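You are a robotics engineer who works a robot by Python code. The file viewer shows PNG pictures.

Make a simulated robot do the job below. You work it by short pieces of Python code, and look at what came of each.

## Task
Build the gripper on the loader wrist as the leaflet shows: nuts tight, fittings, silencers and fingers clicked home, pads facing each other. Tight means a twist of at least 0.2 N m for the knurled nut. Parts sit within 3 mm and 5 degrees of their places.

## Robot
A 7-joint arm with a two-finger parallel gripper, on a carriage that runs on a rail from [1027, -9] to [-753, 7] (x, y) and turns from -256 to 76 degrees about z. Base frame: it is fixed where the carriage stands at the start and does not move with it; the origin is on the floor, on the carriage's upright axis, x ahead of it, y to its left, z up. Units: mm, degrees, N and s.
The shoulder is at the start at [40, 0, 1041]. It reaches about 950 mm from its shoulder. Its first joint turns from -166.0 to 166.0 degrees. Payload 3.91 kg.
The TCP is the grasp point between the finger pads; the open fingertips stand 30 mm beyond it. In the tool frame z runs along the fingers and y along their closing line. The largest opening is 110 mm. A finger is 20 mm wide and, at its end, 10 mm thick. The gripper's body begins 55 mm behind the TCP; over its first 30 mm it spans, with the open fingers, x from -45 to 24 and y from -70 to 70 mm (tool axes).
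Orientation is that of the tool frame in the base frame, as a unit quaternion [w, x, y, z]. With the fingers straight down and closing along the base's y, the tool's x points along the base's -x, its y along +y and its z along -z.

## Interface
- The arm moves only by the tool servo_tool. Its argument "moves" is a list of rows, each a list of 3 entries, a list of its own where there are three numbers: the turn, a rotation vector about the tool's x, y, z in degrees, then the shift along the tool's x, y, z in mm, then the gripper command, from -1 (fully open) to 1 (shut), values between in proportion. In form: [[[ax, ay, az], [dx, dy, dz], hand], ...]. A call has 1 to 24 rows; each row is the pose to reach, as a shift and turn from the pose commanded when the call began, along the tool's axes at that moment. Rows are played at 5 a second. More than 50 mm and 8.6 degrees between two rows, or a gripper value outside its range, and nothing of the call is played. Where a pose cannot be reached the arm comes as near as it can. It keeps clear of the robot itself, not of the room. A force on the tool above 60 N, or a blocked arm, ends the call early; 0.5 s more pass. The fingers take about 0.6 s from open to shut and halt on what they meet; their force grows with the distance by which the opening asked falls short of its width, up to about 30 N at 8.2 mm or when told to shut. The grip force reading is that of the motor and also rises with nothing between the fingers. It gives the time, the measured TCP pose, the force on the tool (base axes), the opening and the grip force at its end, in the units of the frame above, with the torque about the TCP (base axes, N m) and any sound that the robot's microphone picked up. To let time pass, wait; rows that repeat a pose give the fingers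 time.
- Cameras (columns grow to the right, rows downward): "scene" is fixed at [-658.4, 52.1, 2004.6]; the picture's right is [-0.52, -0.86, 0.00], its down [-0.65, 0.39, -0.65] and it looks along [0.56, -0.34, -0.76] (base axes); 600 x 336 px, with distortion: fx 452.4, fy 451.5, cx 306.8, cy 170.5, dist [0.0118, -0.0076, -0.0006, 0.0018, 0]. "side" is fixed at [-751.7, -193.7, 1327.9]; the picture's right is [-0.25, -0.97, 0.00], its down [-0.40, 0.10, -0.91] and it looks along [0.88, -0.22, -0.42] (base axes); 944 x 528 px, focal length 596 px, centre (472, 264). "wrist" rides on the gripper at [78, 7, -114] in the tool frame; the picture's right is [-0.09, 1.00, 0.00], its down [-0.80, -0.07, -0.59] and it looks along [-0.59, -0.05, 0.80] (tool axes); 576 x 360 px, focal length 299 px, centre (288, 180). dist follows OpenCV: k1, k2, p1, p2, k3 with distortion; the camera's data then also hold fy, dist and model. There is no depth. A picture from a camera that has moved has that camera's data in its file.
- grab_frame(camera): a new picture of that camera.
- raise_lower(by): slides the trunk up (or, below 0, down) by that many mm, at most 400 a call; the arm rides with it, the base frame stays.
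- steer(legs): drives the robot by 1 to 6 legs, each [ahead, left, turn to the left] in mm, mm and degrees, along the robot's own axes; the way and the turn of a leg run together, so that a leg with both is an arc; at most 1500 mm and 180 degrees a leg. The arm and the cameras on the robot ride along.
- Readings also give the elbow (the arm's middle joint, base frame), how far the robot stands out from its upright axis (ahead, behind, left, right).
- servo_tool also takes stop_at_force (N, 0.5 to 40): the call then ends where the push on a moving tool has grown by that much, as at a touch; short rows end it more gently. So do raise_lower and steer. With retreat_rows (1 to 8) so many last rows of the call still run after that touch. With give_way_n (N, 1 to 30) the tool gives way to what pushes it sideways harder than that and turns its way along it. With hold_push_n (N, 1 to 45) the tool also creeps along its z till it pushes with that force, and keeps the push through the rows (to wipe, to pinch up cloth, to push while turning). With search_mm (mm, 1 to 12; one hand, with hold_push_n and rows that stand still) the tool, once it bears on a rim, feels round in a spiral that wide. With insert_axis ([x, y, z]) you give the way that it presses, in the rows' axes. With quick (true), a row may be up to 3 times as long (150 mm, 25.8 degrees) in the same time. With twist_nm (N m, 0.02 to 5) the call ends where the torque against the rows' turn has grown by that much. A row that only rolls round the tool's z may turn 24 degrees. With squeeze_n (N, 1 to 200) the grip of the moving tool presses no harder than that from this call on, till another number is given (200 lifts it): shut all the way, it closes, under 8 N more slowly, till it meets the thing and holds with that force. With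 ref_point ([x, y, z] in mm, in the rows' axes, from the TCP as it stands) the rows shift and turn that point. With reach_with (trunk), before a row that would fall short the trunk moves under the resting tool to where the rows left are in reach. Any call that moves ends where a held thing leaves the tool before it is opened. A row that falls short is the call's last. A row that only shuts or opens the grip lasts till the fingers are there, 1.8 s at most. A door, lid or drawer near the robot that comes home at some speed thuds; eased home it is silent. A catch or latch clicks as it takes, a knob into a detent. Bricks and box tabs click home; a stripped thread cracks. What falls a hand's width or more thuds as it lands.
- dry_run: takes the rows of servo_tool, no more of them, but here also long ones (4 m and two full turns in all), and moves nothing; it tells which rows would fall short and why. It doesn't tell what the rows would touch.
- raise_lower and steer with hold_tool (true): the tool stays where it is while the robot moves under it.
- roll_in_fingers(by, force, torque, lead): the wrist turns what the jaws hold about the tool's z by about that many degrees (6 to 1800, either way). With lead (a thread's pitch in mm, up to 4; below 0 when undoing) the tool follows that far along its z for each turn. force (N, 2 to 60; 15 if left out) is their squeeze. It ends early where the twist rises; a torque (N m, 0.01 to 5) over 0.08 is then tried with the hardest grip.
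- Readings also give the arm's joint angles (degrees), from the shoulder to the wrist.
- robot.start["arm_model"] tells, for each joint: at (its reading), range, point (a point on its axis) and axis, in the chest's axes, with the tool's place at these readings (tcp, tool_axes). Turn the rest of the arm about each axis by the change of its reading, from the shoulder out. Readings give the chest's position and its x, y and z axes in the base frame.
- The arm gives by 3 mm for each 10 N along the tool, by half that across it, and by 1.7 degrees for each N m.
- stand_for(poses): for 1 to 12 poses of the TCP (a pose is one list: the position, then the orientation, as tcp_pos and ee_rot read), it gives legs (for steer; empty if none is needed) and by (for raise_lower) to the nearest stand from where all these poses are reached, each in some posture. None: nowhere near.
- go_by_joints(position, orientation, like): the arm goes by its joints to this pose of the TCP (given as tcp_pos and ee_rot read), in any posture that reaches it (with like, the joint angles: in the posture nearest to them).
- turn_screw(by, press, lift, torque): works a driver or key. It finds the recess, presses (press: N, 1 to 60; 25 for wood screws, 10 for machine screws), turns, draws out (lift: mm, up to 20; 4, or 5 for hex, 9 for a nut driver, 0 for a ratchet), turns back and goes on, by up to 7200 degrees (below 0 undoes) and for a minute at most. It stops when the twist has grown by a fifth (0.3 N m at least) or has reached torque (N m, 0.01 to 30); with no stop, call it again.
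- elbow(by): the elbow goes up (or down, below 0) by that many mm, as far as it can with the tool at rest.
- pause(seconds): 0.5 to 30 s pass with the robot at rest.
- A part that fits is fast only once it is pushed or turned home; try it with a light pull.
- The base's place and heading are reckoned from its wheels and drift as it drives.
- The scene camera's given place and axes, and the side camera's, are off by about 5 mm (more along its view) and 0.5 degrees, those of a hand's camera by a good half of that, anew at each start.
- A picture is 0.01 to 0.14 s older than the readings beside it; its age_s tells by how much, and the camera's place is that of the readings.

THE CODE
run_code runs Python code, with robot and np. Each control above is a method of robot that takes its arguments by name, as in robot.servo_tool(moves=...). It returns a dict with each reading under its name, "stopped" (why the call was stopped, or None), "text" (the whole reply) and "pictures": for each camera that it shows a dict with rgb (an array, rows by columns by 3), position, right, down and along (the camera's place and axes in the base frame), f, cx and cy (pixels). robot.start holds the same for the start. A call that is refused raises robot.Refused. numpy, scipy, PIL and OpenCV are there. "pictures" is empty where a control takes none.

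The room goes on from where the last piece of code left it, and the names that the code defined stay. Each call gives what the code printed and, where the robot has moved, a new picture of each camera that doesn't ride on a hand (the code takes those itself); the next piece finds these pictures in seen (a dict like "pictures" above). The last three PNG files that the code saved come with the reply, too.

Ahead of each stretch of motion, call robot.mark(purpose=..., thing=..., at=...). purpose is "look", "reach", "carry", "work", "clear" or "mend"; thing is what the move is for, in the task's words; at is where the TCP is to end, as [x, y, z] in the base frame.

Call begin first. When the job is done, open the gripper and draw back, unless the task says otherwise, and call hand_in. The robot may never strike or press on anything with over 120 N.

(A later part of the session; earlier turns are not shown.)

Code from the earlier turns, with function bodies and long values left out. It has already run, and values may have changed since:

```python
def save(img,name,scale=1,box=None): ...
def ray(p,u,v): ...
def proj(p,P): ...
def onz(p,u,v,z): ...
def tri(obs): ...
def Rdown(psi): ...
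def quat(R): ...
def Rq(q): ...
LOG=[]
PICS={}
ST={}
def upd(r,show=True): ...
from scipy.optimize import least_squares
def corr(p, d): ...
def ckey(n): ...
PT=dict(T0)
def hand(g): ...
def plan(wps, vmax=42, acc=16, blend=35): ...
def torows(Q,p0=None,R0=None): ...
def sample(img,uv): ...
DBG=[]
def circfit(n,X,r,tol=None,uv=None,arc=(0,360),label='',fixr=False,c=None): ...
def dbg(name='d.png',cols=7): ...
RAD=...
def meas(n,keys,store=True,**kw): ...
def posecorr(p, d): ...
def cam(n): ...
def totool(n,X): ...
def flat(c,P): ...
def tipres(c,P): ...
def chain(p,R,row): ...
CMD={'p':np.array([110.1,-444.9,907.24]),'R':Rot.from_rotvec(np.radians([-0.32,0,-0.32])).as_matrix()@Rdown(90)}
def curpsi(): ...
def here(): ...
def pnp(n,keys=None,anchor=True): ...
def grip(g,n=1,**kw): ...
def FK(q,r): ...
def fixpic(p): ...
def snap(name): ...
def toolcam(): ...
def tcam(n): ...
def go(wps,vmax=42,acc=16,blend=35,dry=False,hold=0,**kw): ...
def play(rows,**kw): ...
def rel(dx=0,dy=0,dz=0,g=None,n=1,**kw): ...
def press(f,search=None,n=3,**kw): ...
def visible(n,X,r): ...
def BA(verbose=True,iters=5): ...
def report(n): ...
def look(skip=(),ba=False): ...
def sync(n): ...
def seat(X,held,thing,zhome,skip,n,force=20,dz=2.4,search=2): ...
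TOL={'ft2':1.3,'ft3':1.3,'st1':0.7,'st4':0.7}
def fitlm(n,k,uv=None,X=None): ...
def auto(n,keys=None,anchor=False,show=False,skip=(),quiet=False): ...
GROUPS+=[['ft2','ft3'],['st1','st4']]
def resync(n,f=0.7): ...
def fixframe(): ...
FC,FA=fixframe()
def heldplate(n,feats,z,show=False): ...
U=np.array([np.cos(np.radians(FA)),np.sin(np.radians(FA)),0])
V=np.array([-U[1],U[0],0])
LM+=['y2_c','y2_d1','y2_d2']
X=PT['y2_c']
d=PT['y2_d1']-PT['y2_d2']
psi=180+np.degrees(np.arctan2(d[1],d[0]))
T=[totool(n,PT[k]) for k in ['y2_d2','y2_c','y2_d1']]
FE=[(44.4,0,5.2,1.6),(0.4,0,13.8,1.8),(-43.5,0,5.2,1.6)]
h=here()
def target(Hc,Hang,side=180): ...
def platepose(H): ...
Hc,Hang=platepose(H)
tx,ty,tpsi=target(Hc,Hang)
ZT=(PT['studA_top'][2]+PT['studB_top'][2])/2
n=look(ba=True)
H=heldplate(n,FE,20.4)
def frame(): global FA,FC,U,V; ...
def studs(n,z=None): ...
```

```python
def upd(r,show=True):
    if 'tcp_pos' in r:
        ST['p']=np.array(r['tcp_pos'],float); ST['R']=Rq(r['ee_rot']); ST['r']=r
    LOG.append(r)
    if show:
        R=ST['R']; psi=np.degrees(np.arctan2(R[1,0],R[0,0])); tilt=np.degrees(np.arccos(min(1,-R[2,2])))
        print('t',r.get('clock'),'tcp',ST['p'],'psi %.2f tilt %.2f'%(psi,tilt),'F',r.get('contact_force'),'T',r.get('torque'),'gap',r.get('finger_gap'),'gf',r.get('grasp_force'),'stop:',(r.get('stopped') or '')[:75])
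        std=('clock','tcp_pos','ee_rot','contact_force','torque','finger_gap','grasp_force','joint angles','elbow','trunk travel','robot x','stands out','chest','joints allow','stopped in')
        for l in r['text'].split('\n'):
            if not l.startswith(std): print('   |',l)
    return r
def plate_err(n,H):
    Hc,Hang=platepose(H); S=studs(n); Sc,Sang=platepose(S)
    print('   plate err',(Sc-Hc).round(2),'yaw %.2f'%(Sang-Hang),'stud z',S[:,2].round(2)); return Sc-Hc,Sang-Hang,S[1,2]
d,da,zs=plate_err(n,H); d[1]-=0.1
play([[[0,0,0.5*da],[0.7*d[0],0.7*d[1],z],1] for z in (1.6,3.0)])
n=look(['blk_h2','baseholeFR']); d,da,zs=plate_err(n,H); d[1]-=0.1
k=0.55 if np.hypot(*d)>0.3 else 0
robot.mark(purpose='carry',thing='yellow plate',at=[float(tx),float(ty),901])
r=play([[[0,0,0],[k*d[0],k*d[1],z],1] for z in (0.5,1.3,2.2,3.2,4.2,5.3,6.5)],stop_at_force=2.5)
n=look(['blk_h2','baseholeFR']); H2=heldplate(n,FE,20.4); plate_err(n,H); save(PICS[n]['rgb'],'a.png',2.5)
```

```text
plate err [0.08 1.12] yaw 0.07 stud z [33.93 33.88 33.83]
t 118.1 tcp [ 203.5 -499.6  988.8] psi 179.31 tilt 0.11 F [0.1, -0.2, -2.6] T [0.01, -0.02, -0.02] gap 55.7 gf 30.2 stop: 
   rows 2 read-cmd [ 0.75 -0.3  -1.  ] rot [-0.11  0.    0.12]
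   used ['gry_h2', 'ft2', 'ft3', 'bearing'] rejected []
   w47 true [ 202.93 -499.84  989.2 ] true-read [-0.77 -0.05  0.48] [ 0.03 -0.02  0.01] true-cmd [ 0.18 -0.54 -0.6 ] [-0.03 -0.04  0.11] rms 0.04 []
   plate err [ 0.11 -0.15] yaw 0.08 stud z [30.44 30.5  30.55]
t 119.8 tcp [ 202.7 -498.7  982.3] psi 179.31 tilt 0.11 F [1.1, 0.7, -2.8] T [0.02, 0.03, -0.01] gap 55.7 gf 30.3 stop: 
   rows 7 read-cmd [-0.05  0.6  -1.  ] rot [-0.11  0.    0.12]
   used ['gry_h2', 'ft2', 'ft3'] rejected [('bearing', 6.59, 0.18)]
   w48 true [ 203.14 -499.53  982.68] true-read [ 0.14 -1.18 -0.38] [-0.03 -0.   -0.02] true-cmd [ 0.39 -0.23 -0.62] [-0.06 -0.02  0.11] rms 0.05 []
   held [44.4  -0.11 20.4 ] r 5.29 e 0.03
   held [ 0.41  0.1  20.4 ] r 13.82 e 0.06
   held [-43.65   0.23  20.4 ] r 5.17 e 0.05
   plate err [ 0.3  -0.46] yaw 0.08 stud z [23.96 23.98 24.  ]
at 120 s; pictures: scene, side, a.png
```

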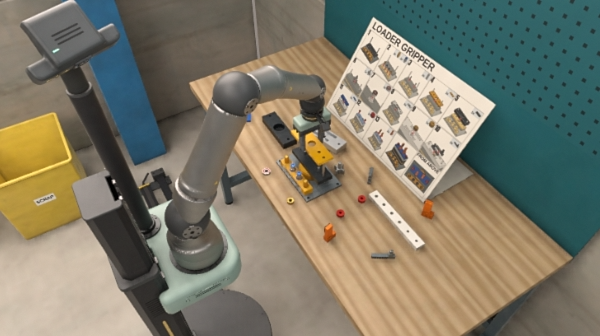

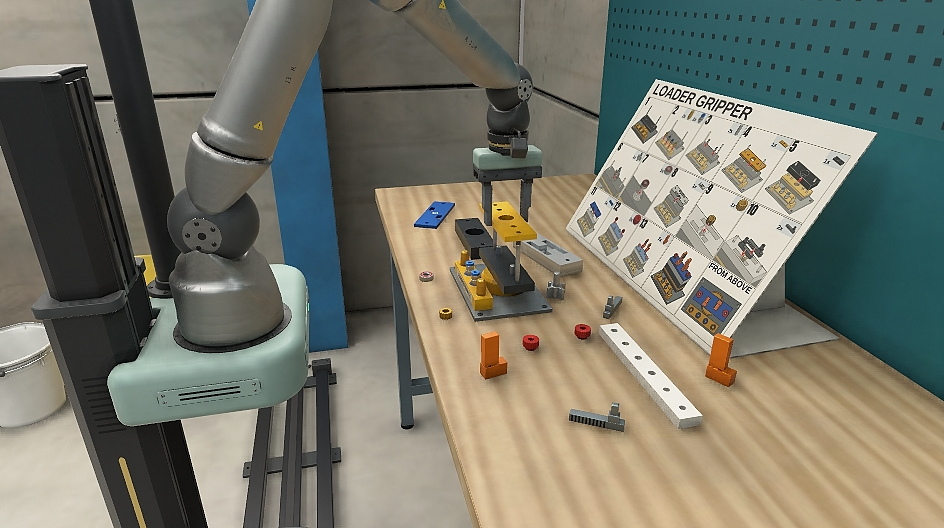

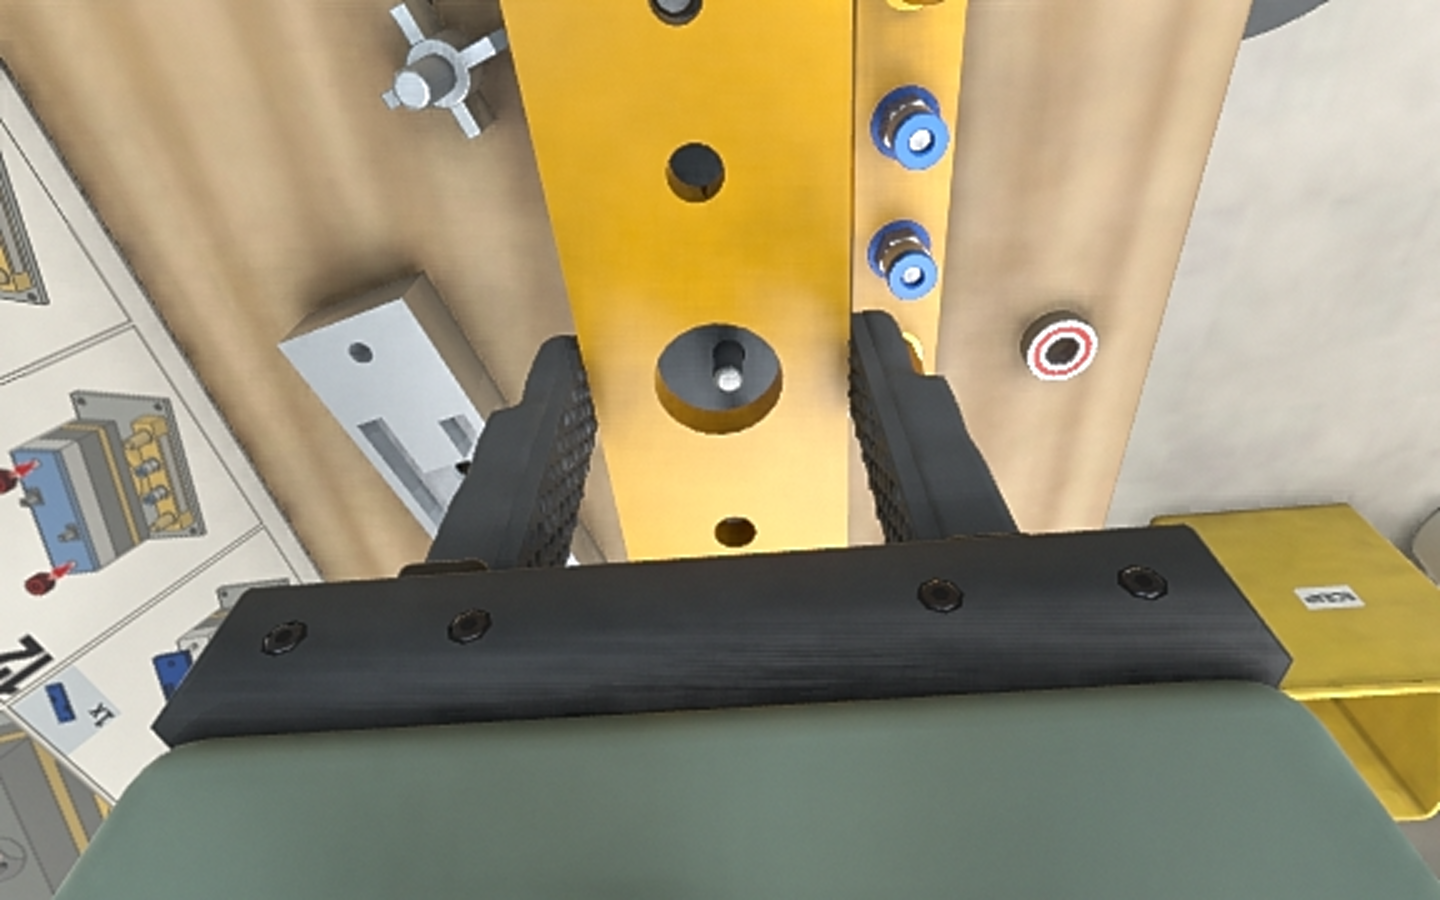

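```python
zs=np.linspace(0,61,14)[1:]
r=play([[[0,0,0],[0.15,-0.2,z],1] for z in zs],stop_at_force=10)
n=look(['blk_h2','baseholeFR','baseholeFL']); H2=heldplate(n,FE,20.4); d,da,_=plate_err(n,H)
if not r['stopped']:
    z0=cam(n)['tcp'][2]; D=z0-900.5
    zs=[1.2,2.4,3.6,4.8,6.5]+list(np.linspace(6.5,D-3,4)[1:])+[D-1.5,D,D+1.2,D+2.4]
    r=play([[[0,0,0],[0.5*d[0],0.5*d[1],z],1] for z in zs],stop_at_force=6)
    n=look(['blk_h2','baseholeFR','baseholeFL']); H2=heldplate(n,FE,20.4); plate_err(n,H)
save(PICS[n]['rgb'],'a.png',2.5)
```

```text
t 122.9 tcp [ 203.9 -499.8  922. ] psi 179.43 tilt 0.11 F [0.7, -0.9, -2.8] T [-0.01, -0.02, 0.01] gap 55.7 gf 29.7 stop: 
   rows 13 read-cmd [ 1.3  -0.31 -0.3 ] rot [-0.11  0.    0.23]
   used ['gry_h2', 'ft3', 'bearing'] rejected []
   w49 true [ 203.43 -499.39  921.82] true-read [-0.39  0.39 -0.41] [-0.01  0.06 -0.07] true-cmd [ 0.84  0.1  -0.48] [-0.07  0.02  0.11] rms 0.02 []
   held [44.41 -0.1  20.4 ] r 5.29 e 0.04
   held [ 0.38  0.09 20.4 ] r 13.79 e 0.06
   held [-43.67   0.23  20.4 ] r 5.18 e 0.05
   plate err [ 0.6  -0.66] yaw 0.08 stud z [-36.85 -36.88 -36.91]
t 125.9 tcp [ 202.9 -499.7  901.8] psi 179.31 tilt 0.00 F [-0.8, 0.0, -2.0] T [-0.01, -0.01, -0.03] gap 55.7 gf 29.5 stop: stopped in row 12: the force on the tool changed by as much as was asked; t
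   rows 12 read-cmd [0.61 0.12 0.  ] rot [ 0.   -0.    0.12]
   used ['gry_h2', 'ft3', 'bearing'] rejected []
   w50 true [ 202.85 -499.58  902.03] true-read [ 0.26 -0.18 -0.56] [-0.07  0.09  0.06] true-cmd [0.56 0.25 0.23] [-0.06  0.12  0.13] rms 0.04 []
   held [44.25 -0.13 20.4 ] r 5.42 e 0.12
   held [ 0.42  0.1  20.4 ] r 13.81 e 0.06
   held [-43.92   0.14  20.4 ] r 5.45 e 0.11
   plate err [ 0.13 -0.49] yaw 0.10 stud z [-56.53 -56.68 -56.82]
at 126 s; pictures: scene, side, a.png
```

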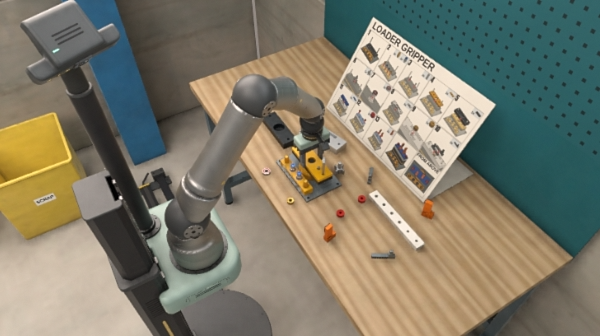

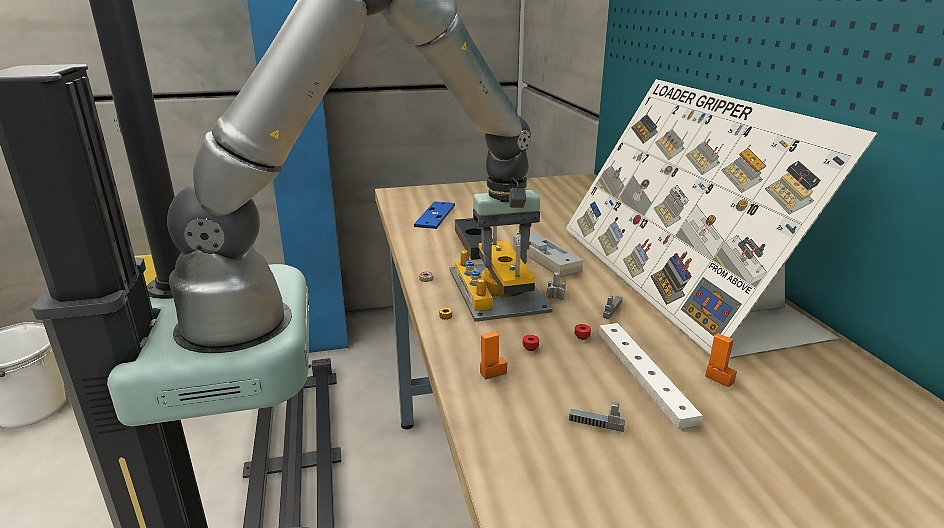

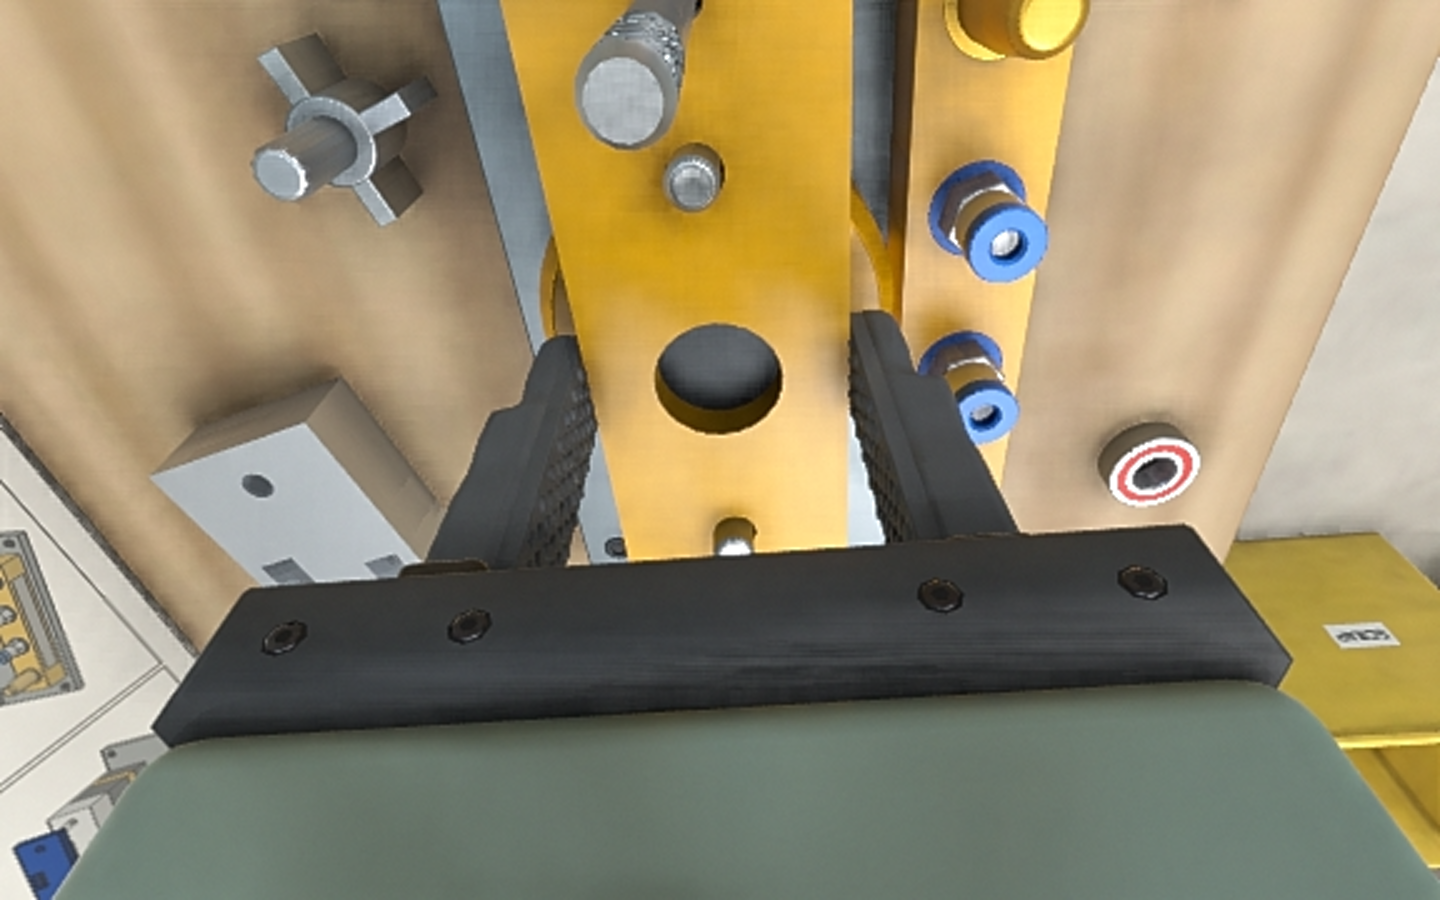

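```python
RAD['studB_top']=3.25; meas(n,[('studB_top',(622/2.5,98/2.5))],tol=0.5); BA(); frame(); print(PT['studB_top'],FC-72*U); dbg()
sync(n); h=here()
robot.mark(purpose='clear',thing='yellow plate',at=[float(h[0]),float(h[1]),940])
grip(68)
X=PT['blk_c']; d=PT['blk_h1']-PT['blk_h2']; psi=180+np.degrees(np.arctan2(d[1],d[0])); print(X,psi)
robot.mark(purpose='reach',thing='black housing',at=[float(X[0]),float(X[1]),856])
go([(h[0],h[1],945,179.4,70),(X[0],X[1],940,psi,72),(X[0],X[1],X[2]+45,psi,72)],blend=22)
n=look(ba=True); save(PICS[n]['rgb'],'a.png',2.5)
for k in ['blk_h2','blk_c','blk_h1']: print(k,PT[k],totool(n,PT[k]))
```

```text
w50 studB_top [ 130.92 -499.51  958.9 ] r 3.04 e 0.02 d [0.41 0.23]
W [ 0.17  0.12  0.28 -0.43 -1.85 -7.11] sd [0.04 0.04 0.03 0.13 0.2  0.29]
   outliers [('ov0', 'sil1', [-0.0, 0.6])]
angles [-0.58 -0.58 -0.54 -0.47] lens [125.98, 88.02, 192.14, 144.29]
[ 130.63 -499.51  959.16] [ 130.47 -499.12  871.68]
t 126.5 tcp [ 203.  -499.9  901.9] psi 179.31 tilt 0.11 F [-0.2, -1.1, 0.5] T [0.01, 0.02, 0.01] gap 67.7 gf 0.1 stop: 
   | mean force: [-0.32, 0.45, -0.9]
[ 433.08 -501.01  847.74] 178.6876284499138
t 129.0 tcp [ 432.2 -502.8  892.1] psi 178.74 tilt 0.11 F [0.6, 0.4, -1.1] T [-0.04, 0.01, 0.05] gap 71.4 gf 0.0 stop: 
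   rows 10 read-cmd [-0.88 -1.79 -0.64] rot [0.   0.11 0.05]
   used ['gry_h1', 'blk_c'] rejected []
   w51 true [ 432.13 -502.46  892.31] true-read [-0.24 -0.21  0.29] [-0.06  0.03  0.1 ] true-cmd [-0.95 -1.45 -0.43] [-0.03  0.14  0.2 ] rms 0.04 []
w51 true [ 432.2  -502.52  892.23] true-read [-0.17 -0.27  0.21] true-cmd [-0.88 -1.51 -0.51] tilt [-0.    0.13  0.13]
blk_h2 [ 361.25 -499.54  847.73] [70.89  1.52 44.66]
blk_c [ 433.16 -501.05  847.66] [-1.03  1.49 44.57]
blk_h1 [ 505.4  -502.86  847.73] [-73.29   1.17  44.34]
at 129 s; pictures: scene, side, d.png, a.png
```

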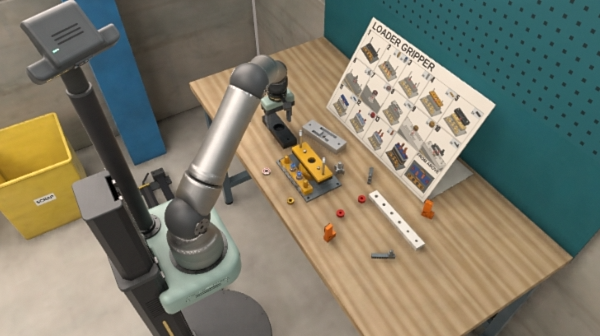

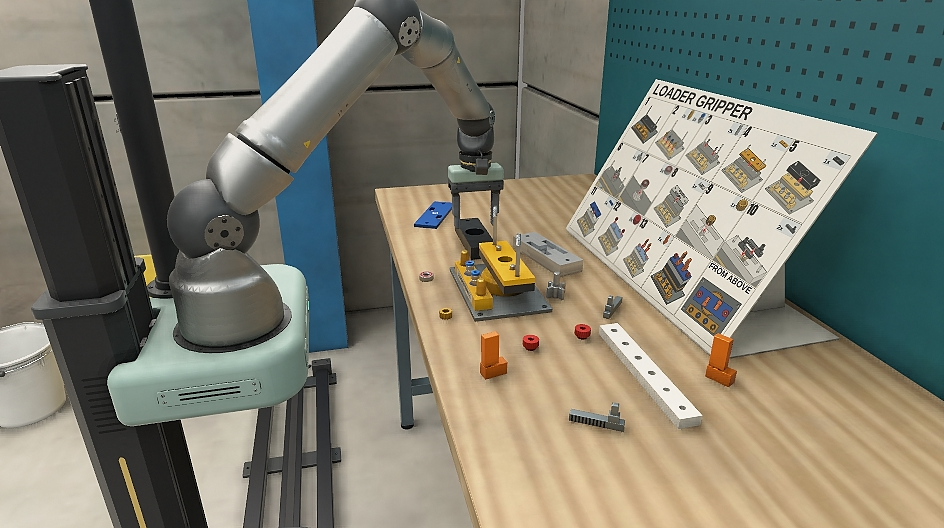

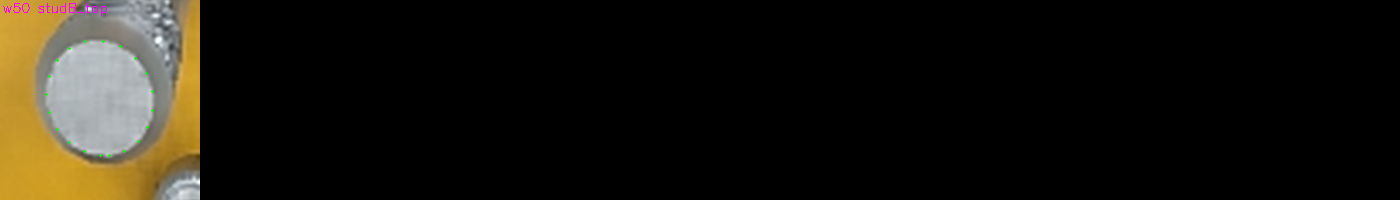

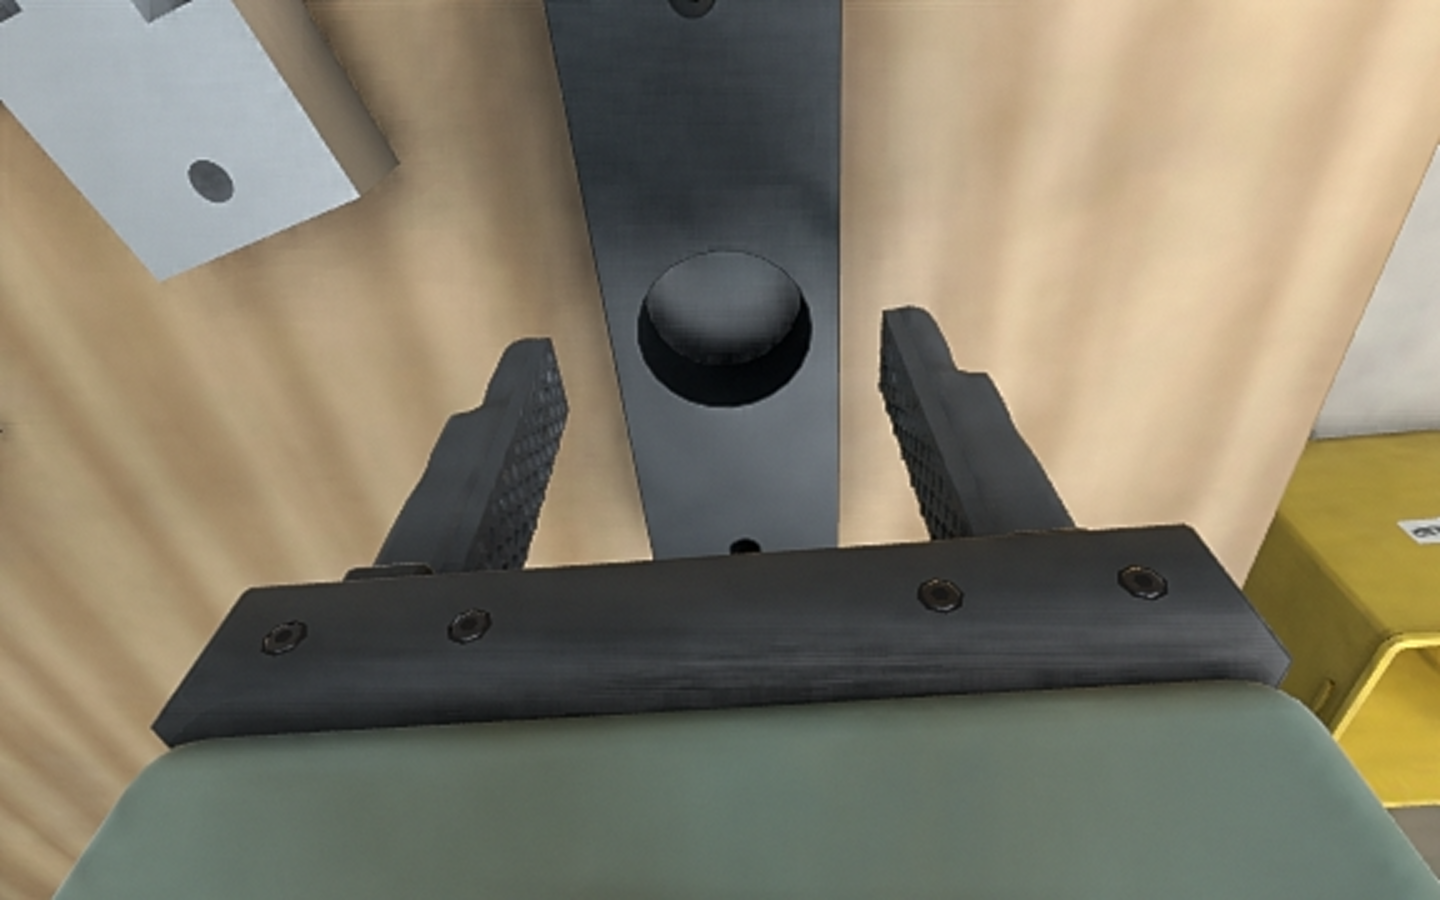

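```python
def edgefit(c,A,B,tol=2.0,N=40):
    A=np.array(A,float);B=np.array(B,float); t=(B-A)/np.linalg.norm(B-A); nr=np.array([-t[1],t[0],0]); ss=np.linspace(0,1,N); os_=np.linspace(-tol,tol,41)
    P=A+(B-A)*ss[:,None,None]+nr*os_[None,:,None]
    I=sample(c['rgb'],proj(c,P.reshape(-1,3)).reshape(N,-1,2)); G=np.linalg.norm(np.gradient(I,axis=1),axis=2)
    j=G[:,1:-1].argmax(1)+1; ii=np.arange(N); a,b,d=G[ii,j-1],G[ii,j],G[ii,j+1]; o=os_[j]+np.clip(0.5*(a-d)/(a-2*b+d-1e-9),-1,1)*(os_[1]-os_[0])
    s=least_squares(lambda x:x[0]+(x[1]-x[0])*ss-o,[np.median(o)]*2,loss='cauchy',f_scale=0.1)
    return A+nr*s.x[0],B+nr*s.x[1],np.median(np.abs(s.fun))
def heldblock(n,z,y0=0,x0=68,x1=-30,tol=1.6):
    c=tcam(n); L=edgefit(c,[x0,y0-28,z],[x1,y0-28,z],tol); R=edgefit(c,[x0,y0+28,z],[x1,y0+28,z],tol)
    A=(L[0]+R[0])/2; B=(L[1]+R[1])/2; s=(A[1]-B[1])/(A[0]-B[0])
    print('   edges: width %.2f %.2f  y0 %.2f yaw %.2f  e %.2f %.2f'%(R[0][1]-L[0][1],R[1][1]-L[1][1],A[1]-s*A[0],np.degrees(np.arctan(s)),L[2],R[2]))
    return A[1]-s*A[0],s
print('check on yellow'); heldblock('w46',20.4); heldblock(n,44.57,1.5,x0=62,x1=-60)
resync(n,0.6); X=PT['blk_c']; psi=178.75
go([(X[0],X[1],875,psi,72),(X[0],X[1],855.5,psi,72)],vmax=16,blend=3)
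n=look(ba=True); t=totool(n,PT['blk_c']); print(t); heldblock(n,t[2],t[1])
for k in ['blk_c','blk_h1','blk_h2']: LM.remove(k)
r=play([[[0,0,0],[0,0,0],hand(60)],[[0,0,0],[0,0,0],1],[[0,0,0],[0,0,0],1],[[0,0,0],[0,0,0],1]])
n=look(); zt=totool(n,PT['blk_c'])[2]; y0,s=heldblock(n,zt); Hb=heldplate(n,[(t[0],0,20.95,1.5)],zt); save(PICS[n]['rgb'],'a.png',2.5)
```

```text
check on yellow
   edges: width 56.93 55.95  y0 0.13 yaw 0.07  e 0.06 0.17
   edges: width 55.61 56.44  y0 1.39 yaw -0.03  e 0.11 0.02
t 130.1 tcp [ 433.  -501.3  855.7] psi 178.85 tilt 0.11 F [0.2, 0.2, 0.1] T [0.01, 0.01, 0.0] gap 71.4 gf 0.0 stop: 
   rows 4 read-cmd [-0.16 -0.25  0.2 ] rot [0.   0.11 0.1 ]
   used ['gry_h1', 'blk_c'] rejected []
   w52 true [ 432.7  -501.02  855.98] true-read [-0.57  0.77  0.22] [-0.03  0.01  0.02] true-cmd [-0.47  0.03  0.48] [-0.01  0.14  0.08] rms 0.02 []
w52 true [ 432.83 -501.18  855.88] true-read [-0.43  0.61  0.12] true-cmd [-0.33 -0.13  0.38] tilt [0.   0.14 0.07]
[-0.5  -0.    8.35]
   edges: width 55.72 56.02  y0 -0.07 yaw 0.04  e 0.07 0.09
t 131.5 tcp [ 432.9 -501.3  855.8] psi 178.40 tilt 0.11 F [0.1, -0.6, -1.1] T [0.12, -0.03, -0.03] gap 55.6 gf 30.2 stop: 
   | mean force: [-0.03, -0.07, 0.21]
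   rows 4 read-cmd [-0.26 -0.25  0.3 ] rot [ 0.    0.11 -0.35]
   used ['gry_h1'] rejected []
   w53 true [ 432.75 -501.18  855.98] true-read [-0.17  0.08 -0.12] [ 0.01 -0.   -0.01] true-cmd [-0.41 -0.13  0.48] [ 0.07  0.13 -0.41] rms 0.00 []
   edges: width 55.73 56.13  y0 0.19 yaw -0.37  e 0.07 0.10
   held [-0.59  0.2   8.46] r 21.11 e 0.10
at 132 s; pictures: scene, side, a.png
```

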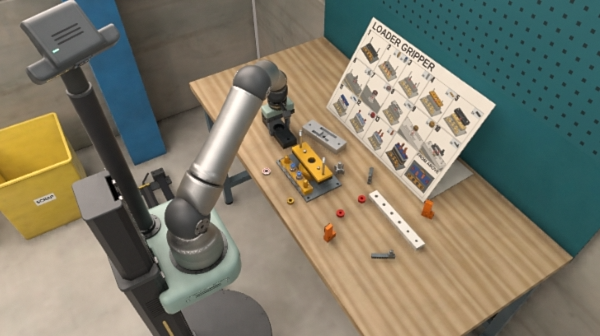

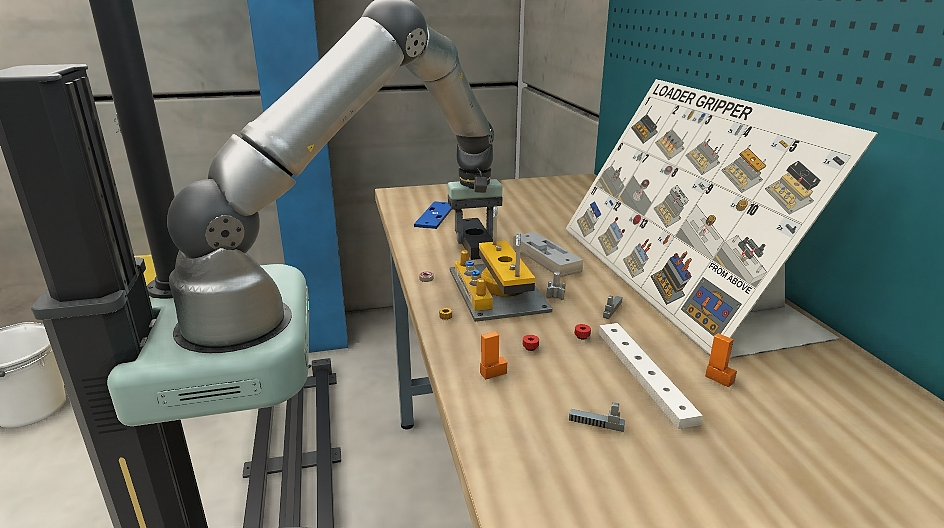

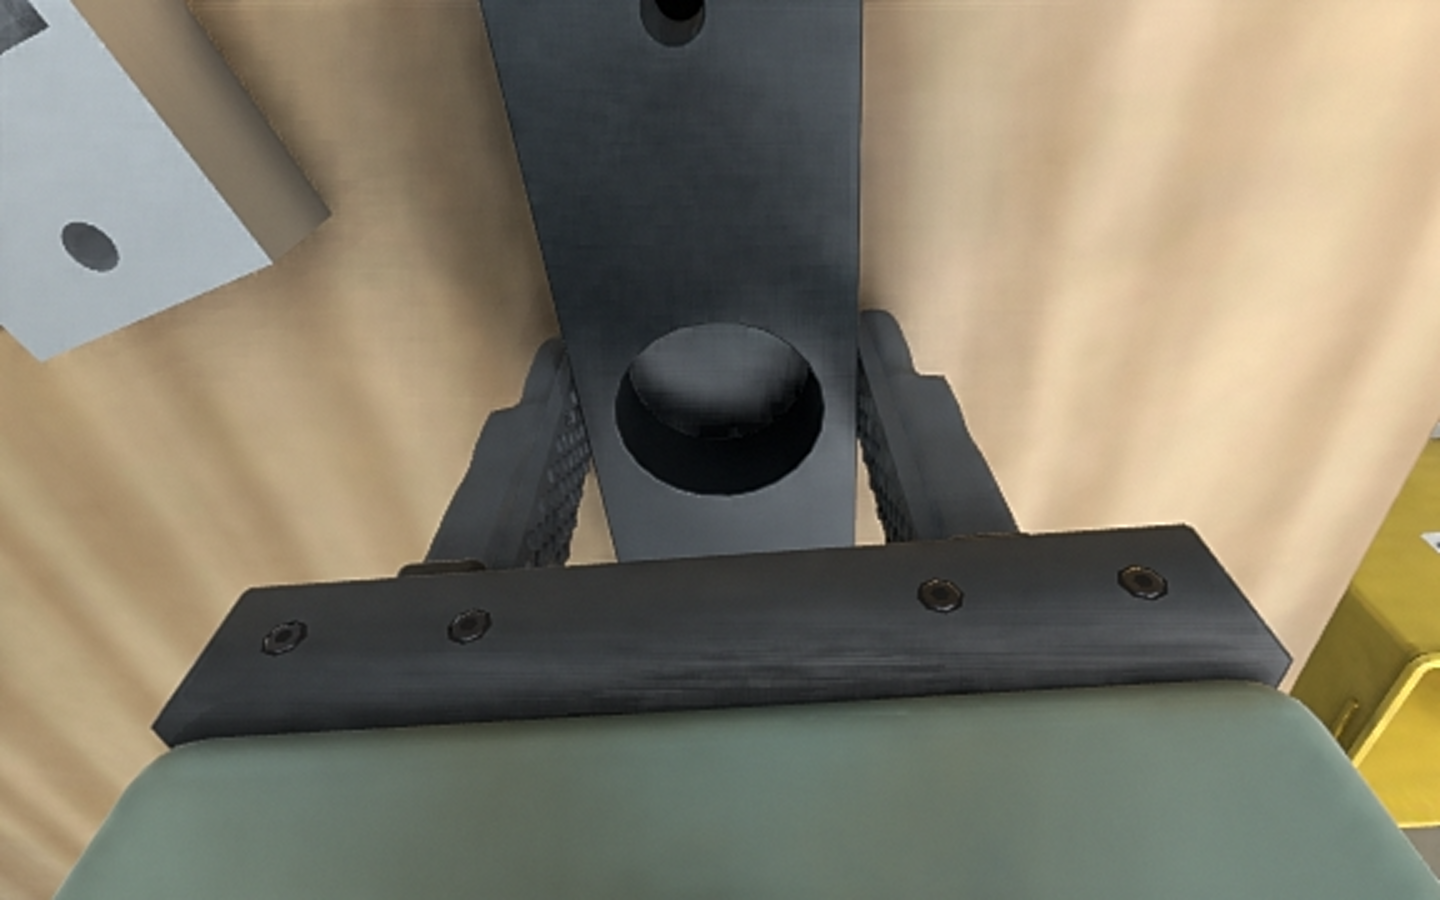

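```python
def heldB(n,zt,x0,r=20.95):
    c=tcam(n); a=circfit(n,[x0,0.1,zt],r,tol=1.5,c=c)
    b=circfit(n,[x0+72,-0.3,zt],4.45,tol=1.3,c=c,arc=(95,265)); DBG.clear()
    y0,s=heldblock(n,zt); print('   bore',a[0].round(2),'r %.2f'%a[1],'hole',b[0].round(2),'r %.2f e %.2f'%(b[1],b[3]))
    s2=(b[0][1]-a[0][1])/72; s=(s+s2)/2; y=(y0+a[0][1])/2
    return np.array([[a[0][0]+dx,y+s*dx] for dx in (72,0,-72)])
H=heldB(n,8.4,-0.55); Hc,Hang=platepose(H); tx,ty,tpsi=target(Hc,Hang); print(Hc,Hang,tx,ty,tpsi)
resync(n,0.3); h=here(); ZT=959.0
robot.mark(purpose='carry',thing='black housing',at=[float(tx),float(ty),918])
go([(h[0],h[1],875,178.6,0,12),(h[0],h[1],1014,178.8,0),(tx,ty,1014,tpsi,0),(tx,ty,ZT+36.4+4.5,tpsi,0,6)],vmax=32,acc=12,blend=22)
n=look(['baseholeFR','baseholeFL'],ba=True); save(PICS[n]['rgb'],'a.png',2.5)
H=heldB(n,8.4,-0.55); frame(); plate_err(n,H)
```

```text
edges: width 55.70 56.11  y0 0.19 yaw -0.37  e 0.08 0.10
   bore [-0.55  0.2   8.4 ] r 21.10 hole [71.43 -0.21  8.4 ] r 4.83 e 0.02
[-0.55  0.2 ] -0.3499262147348437 201.91456434255633 -500.00361469544356 179.09882286944878
t 135.4 tcp [ 200.7 -498.1  999.4] psi 178.85 tilt 0.16 F [0.7, 0.4, -5.9] T [-0.01, -0.03, -0.02] gap 55.6 gf 30.0 stop: 
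   rows 17 read-cmd [-1.21  1.9  -0.5 ] rot [ 0.11 -0.12 -0.24]
   used ['gry_h2', 'ft2', 'ft3'] rejected [('bearing', 6.51, 0.18)]
   w54 true [ 201.33 -499.4   999.43] true-read [ 0.33 -0.59 -0.22] [-0.06 -0.02  0.04] true-cmd [-0.58  0.6  -0.47] [ 0.03 -0.17 -0.23] rms 0.06 []
w54 true [ 201.29 -499.38  999.47] true-read [ 0.29 -0.57 -0.18] true-cmd [-0.63  0.62 -0.43] tilt [ 0.04 -0.17 -0.24]
   edges: width 55.66 55.92  y0 0.14 yaw -0.33  e 0.08 0.15
   bore [-0.58  0.18  8.4 ] r 21.13 hole [71.38 -0.27  8.4 ] r 4.45 e 0.01
angles [-0.58 -0.58 -0.54 -0.48] lens [126.01, 88.03, 192.18, 144.3]
   plate err [-0.48 -0.61] yaw -0.24 stud z [40.26 40.47 40.69]
at 135 s; pictures: scene, side, a.png
```

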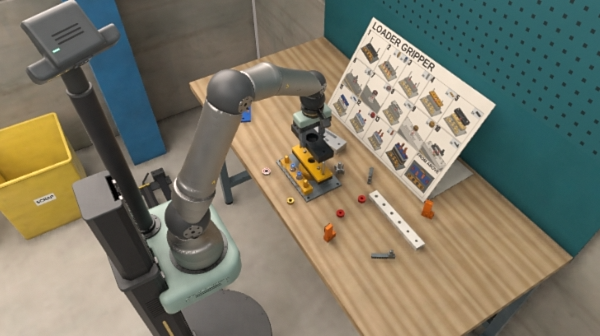

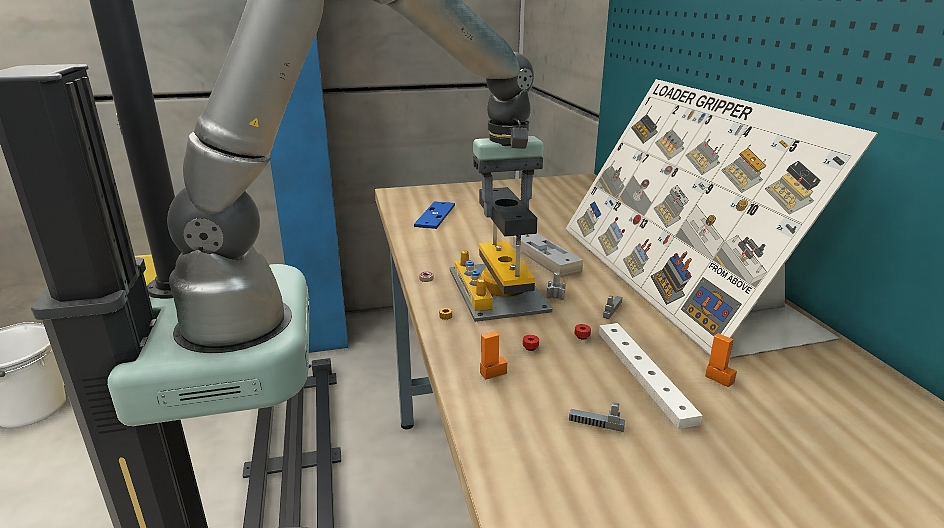

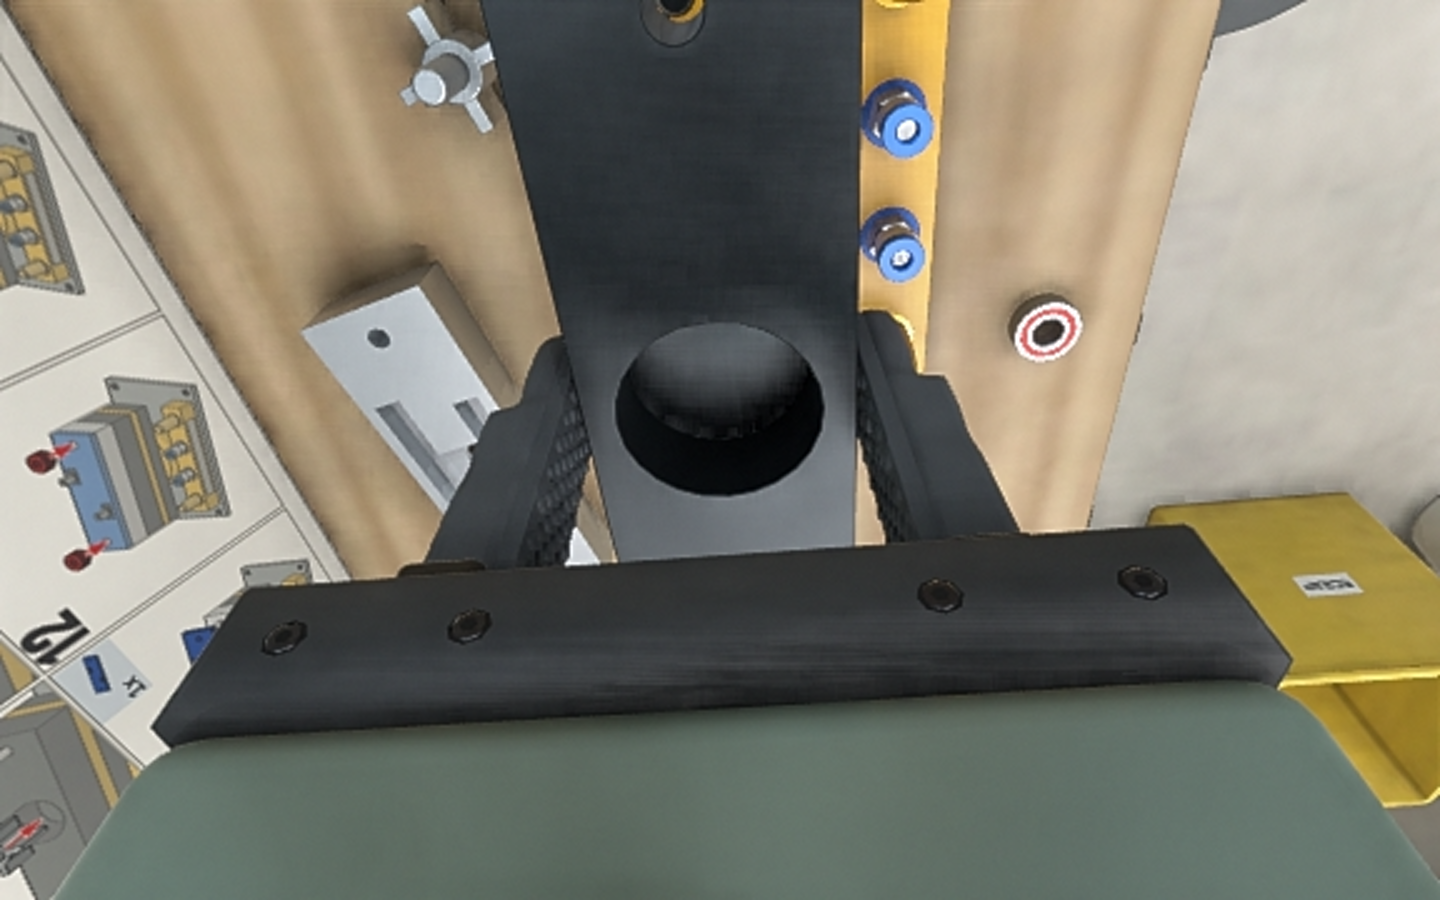

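```python
SK=['baseholeFR','baseholeFL']; AIM=np.array([0.1,-0.2])
def thread_on(n,H,zb,ry=0.):
    d,da,zs=plate_err(n,H); d=d-AIM; gap=zs-zb
    play([[[0,ry,0.8*da],[0.75*d[0],0.75*d[1],z],1] for z in (0.55*(gap-1.3),gap-1.3)])
    n=look(SK); d,da,zs=plate_err(n,H); d=d-AIM
    k=0.55 if np.hypot(*d)>0.3 else 0; g=zs-zb
    zz=[0.3]+list(np.arange(1.2,g+5.2,1.0))
    r=play([[[0,0,0.6*da if abs(da)>0.12 else 0],[k*d[0],k*d[1],z],1] for z in zz],stop_at_force=3)
    n=look(SK); plate_err(n,H); return r,n
r,n=thread_on(n,H,36.4,ry=0.2); heldB(n,8.4,-0.55); save(PICS[n]['rgb'],'a.png',2.5)
```

```text
plate err [-0.48 -0.61] yaw -0.24 stud z [40.26 40.47 40.69]
t 136.0 tcp [ 201.4 -500.   996.1] psi 179.43 tilt 0.16 F [0.5, -0.6, -5.9] T [0.01, -0.03, -0.03] gap 55.6 gf 30.5 stop: 
   rows 2 read-cmd [-0.95  0.32 -1.03] rot [-0.12 -0.31  0.14]
   used ['gry_h2', 'ft2', 'ft3', 'bearing'] rejected []
   w55 true [ 201.4  -499.61  996.66] true-read [0.11 0.02 0.7 ] [ 0.07 -0.03 -0.02] true-cmd [-0.94  0.71 -0.46] [ 0.01 -0.39  0.08] rms 0.03 []
   plate err [-0.35 -0.37] yaw 0.26 stud z [37.42 37.67 37.91]
t 137.7 tcp [ 202.9 -499.1  990.8] psi 178.97 tilt 0.11 F [-0.3, -2.8, -5.8] T [-0.08, 0.08, 0.11] gap 55.6 gf 30.4 stop: 
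   rows 7 read-cmd [ 0.33  1.32 -0.13] rot [-0.   -0.31 -0.16]
   used ['gry_h2', 'ft2', 'ft3'] rejected [('bearing', 6.48, 0.18)]
   w56 true [ 202.5  -499.52  990.54] true-read [-0.06  0.1  -0.28] [-0.01  0.01  0.  ] true-cmd [-0.08  0.9  -0.39] [-0.05 -0.29 -0.2 ] rms 0.04 []
   plate err [ 0.66 -0.44] yaw -0.17 stud z [31.42 31.54 31.66]
   edges: width 55.66 55.94  y0 0.14 yaw -0.32  e 0.08 0.13
   bore [-0.56  0.18  8.4 ] r 21.13 hole [71.61 -0.39  8.4 ] r 4.69 e 0.11
at 138 s; pictures: scene, side, a.png
```

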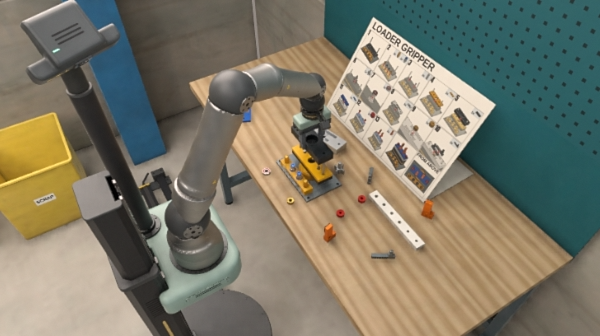

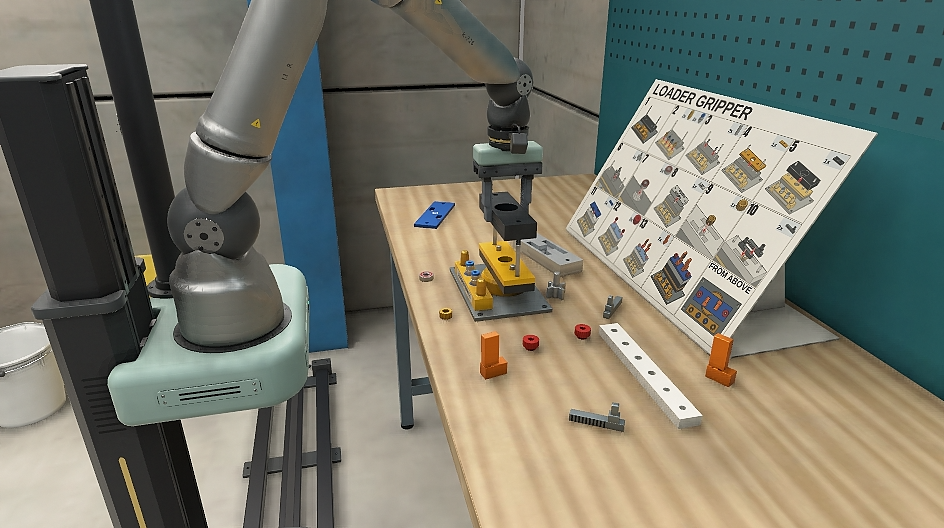

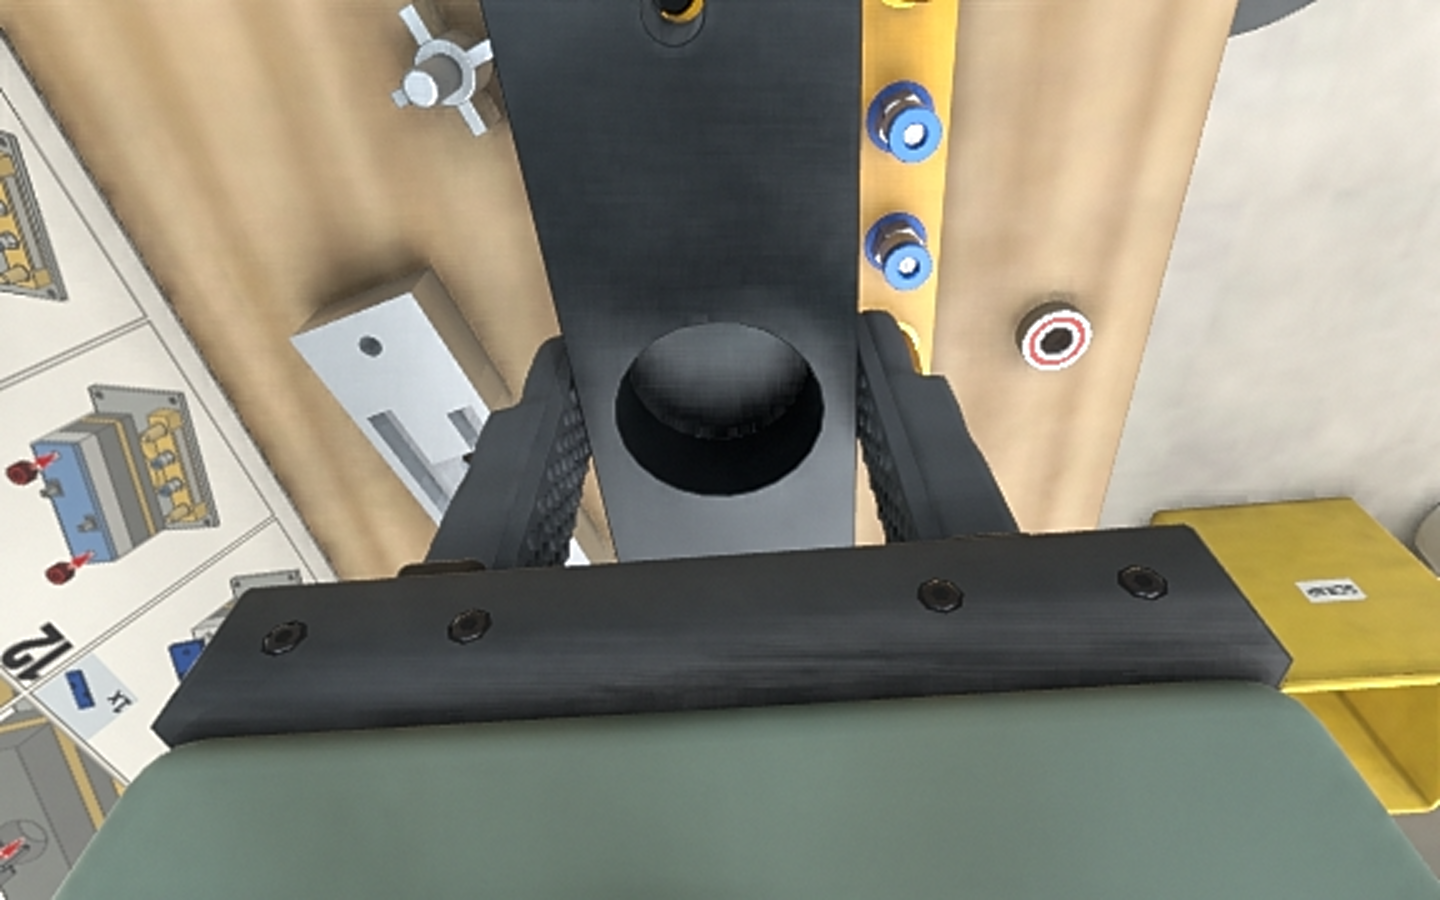

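```python
z0=cam(n)['tcp'][2]; D=z0-928
r=play([[[0,0,0],[0.35,-0.6,z],1] for z in np.linspace(0,D,14)[1:]],stop_at_force=12)
n=look(SK); d,da,_=plate_err(n,H)
if not r['stopped']:
    z0=cam(n)['tcp'][2]; D=z0-917.9; d=d-AIM
    zs=[1.5,3,4.5]+list(np.linspace(4.5,D-1.2,3)[1:])+[D,D+1.2,D+2.4,D+3.6,D+4.8]
    r=play([[[0,0,0],[0.5*d[0],0.5*d[1],z],1] for z in zs],stop_at_force=9)
    n=look(SK); plate_err(n,H)
heldB(n,8.4,-0.55); save(PICS[n]['rgb'],'a.png',2.5)
```

```text
t 140.7 tcp [ 203.1 -500.3  927.2] psi 178.85 tilt 0.00 F [0.5, -0.1, -6.3] T [0.0, 0.01, -0.02] gap 55.6 gf 29.9 stop: 
   rows 13 read-cmd [ 1.1   0.71 -1.19] rot [-0.   -0.2  -0.28]
   used ['gry_h2', 'ft3', 'bearing'] rejected []
   w57 true [ 202.58 -499.94  927.33] true-read [ 0.06  0.41 -0.33] [ 0.   -0.05 -0.03] true-cmd [ 0.59  1.06 -1.06] [-0.01 -0.34 -0.32] rms 0.04 []
   plate err [ 0.63 -0.05] yaw -0.29 stud z [-31.85 -31.67 -31.5 ]
t 143.3 tcp [ 203.5 -499.6  918.8] psi 178.85 tilt 0.11 F [-0.9, 0.2, -6.2] T [0.02, 0.05, 0.01] gap 55.6 gf 30.1 stop: stopped in row 10: the force on the tool changed by as much as was asked; t
   rows 10 read-cmd [ 1.8   1.33 -0.01] rot [ 0.11 -0.2  -0.28]
   used ['gry_h2', 'ft3'] rejected [('bearing', 6.66, 0.18)]
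   w58 true [ 201.65 -500.39  917.87] true-read [-0.56 -0.35 -0.05] [-0.03  0.    0.02] true-cmd [-0.05  0.54 -0.93] [ 0.07 -0.17 -0.27] rms 0.01 []
   plate err [-0.2   0.47] yaw -0.24 stud z [-41.09 -41.13 -41.16]
   edges: width 55.74 55.71  y0 0.09 yaw -0.25  e 0.08 0.09
   bore [-0.59  0.17  8.4 ] r 21.10 hole [71.99 -0.94  8.4 ] r 5.43 e 0.12
at 143 s; pictures: scene, side, a.png
```

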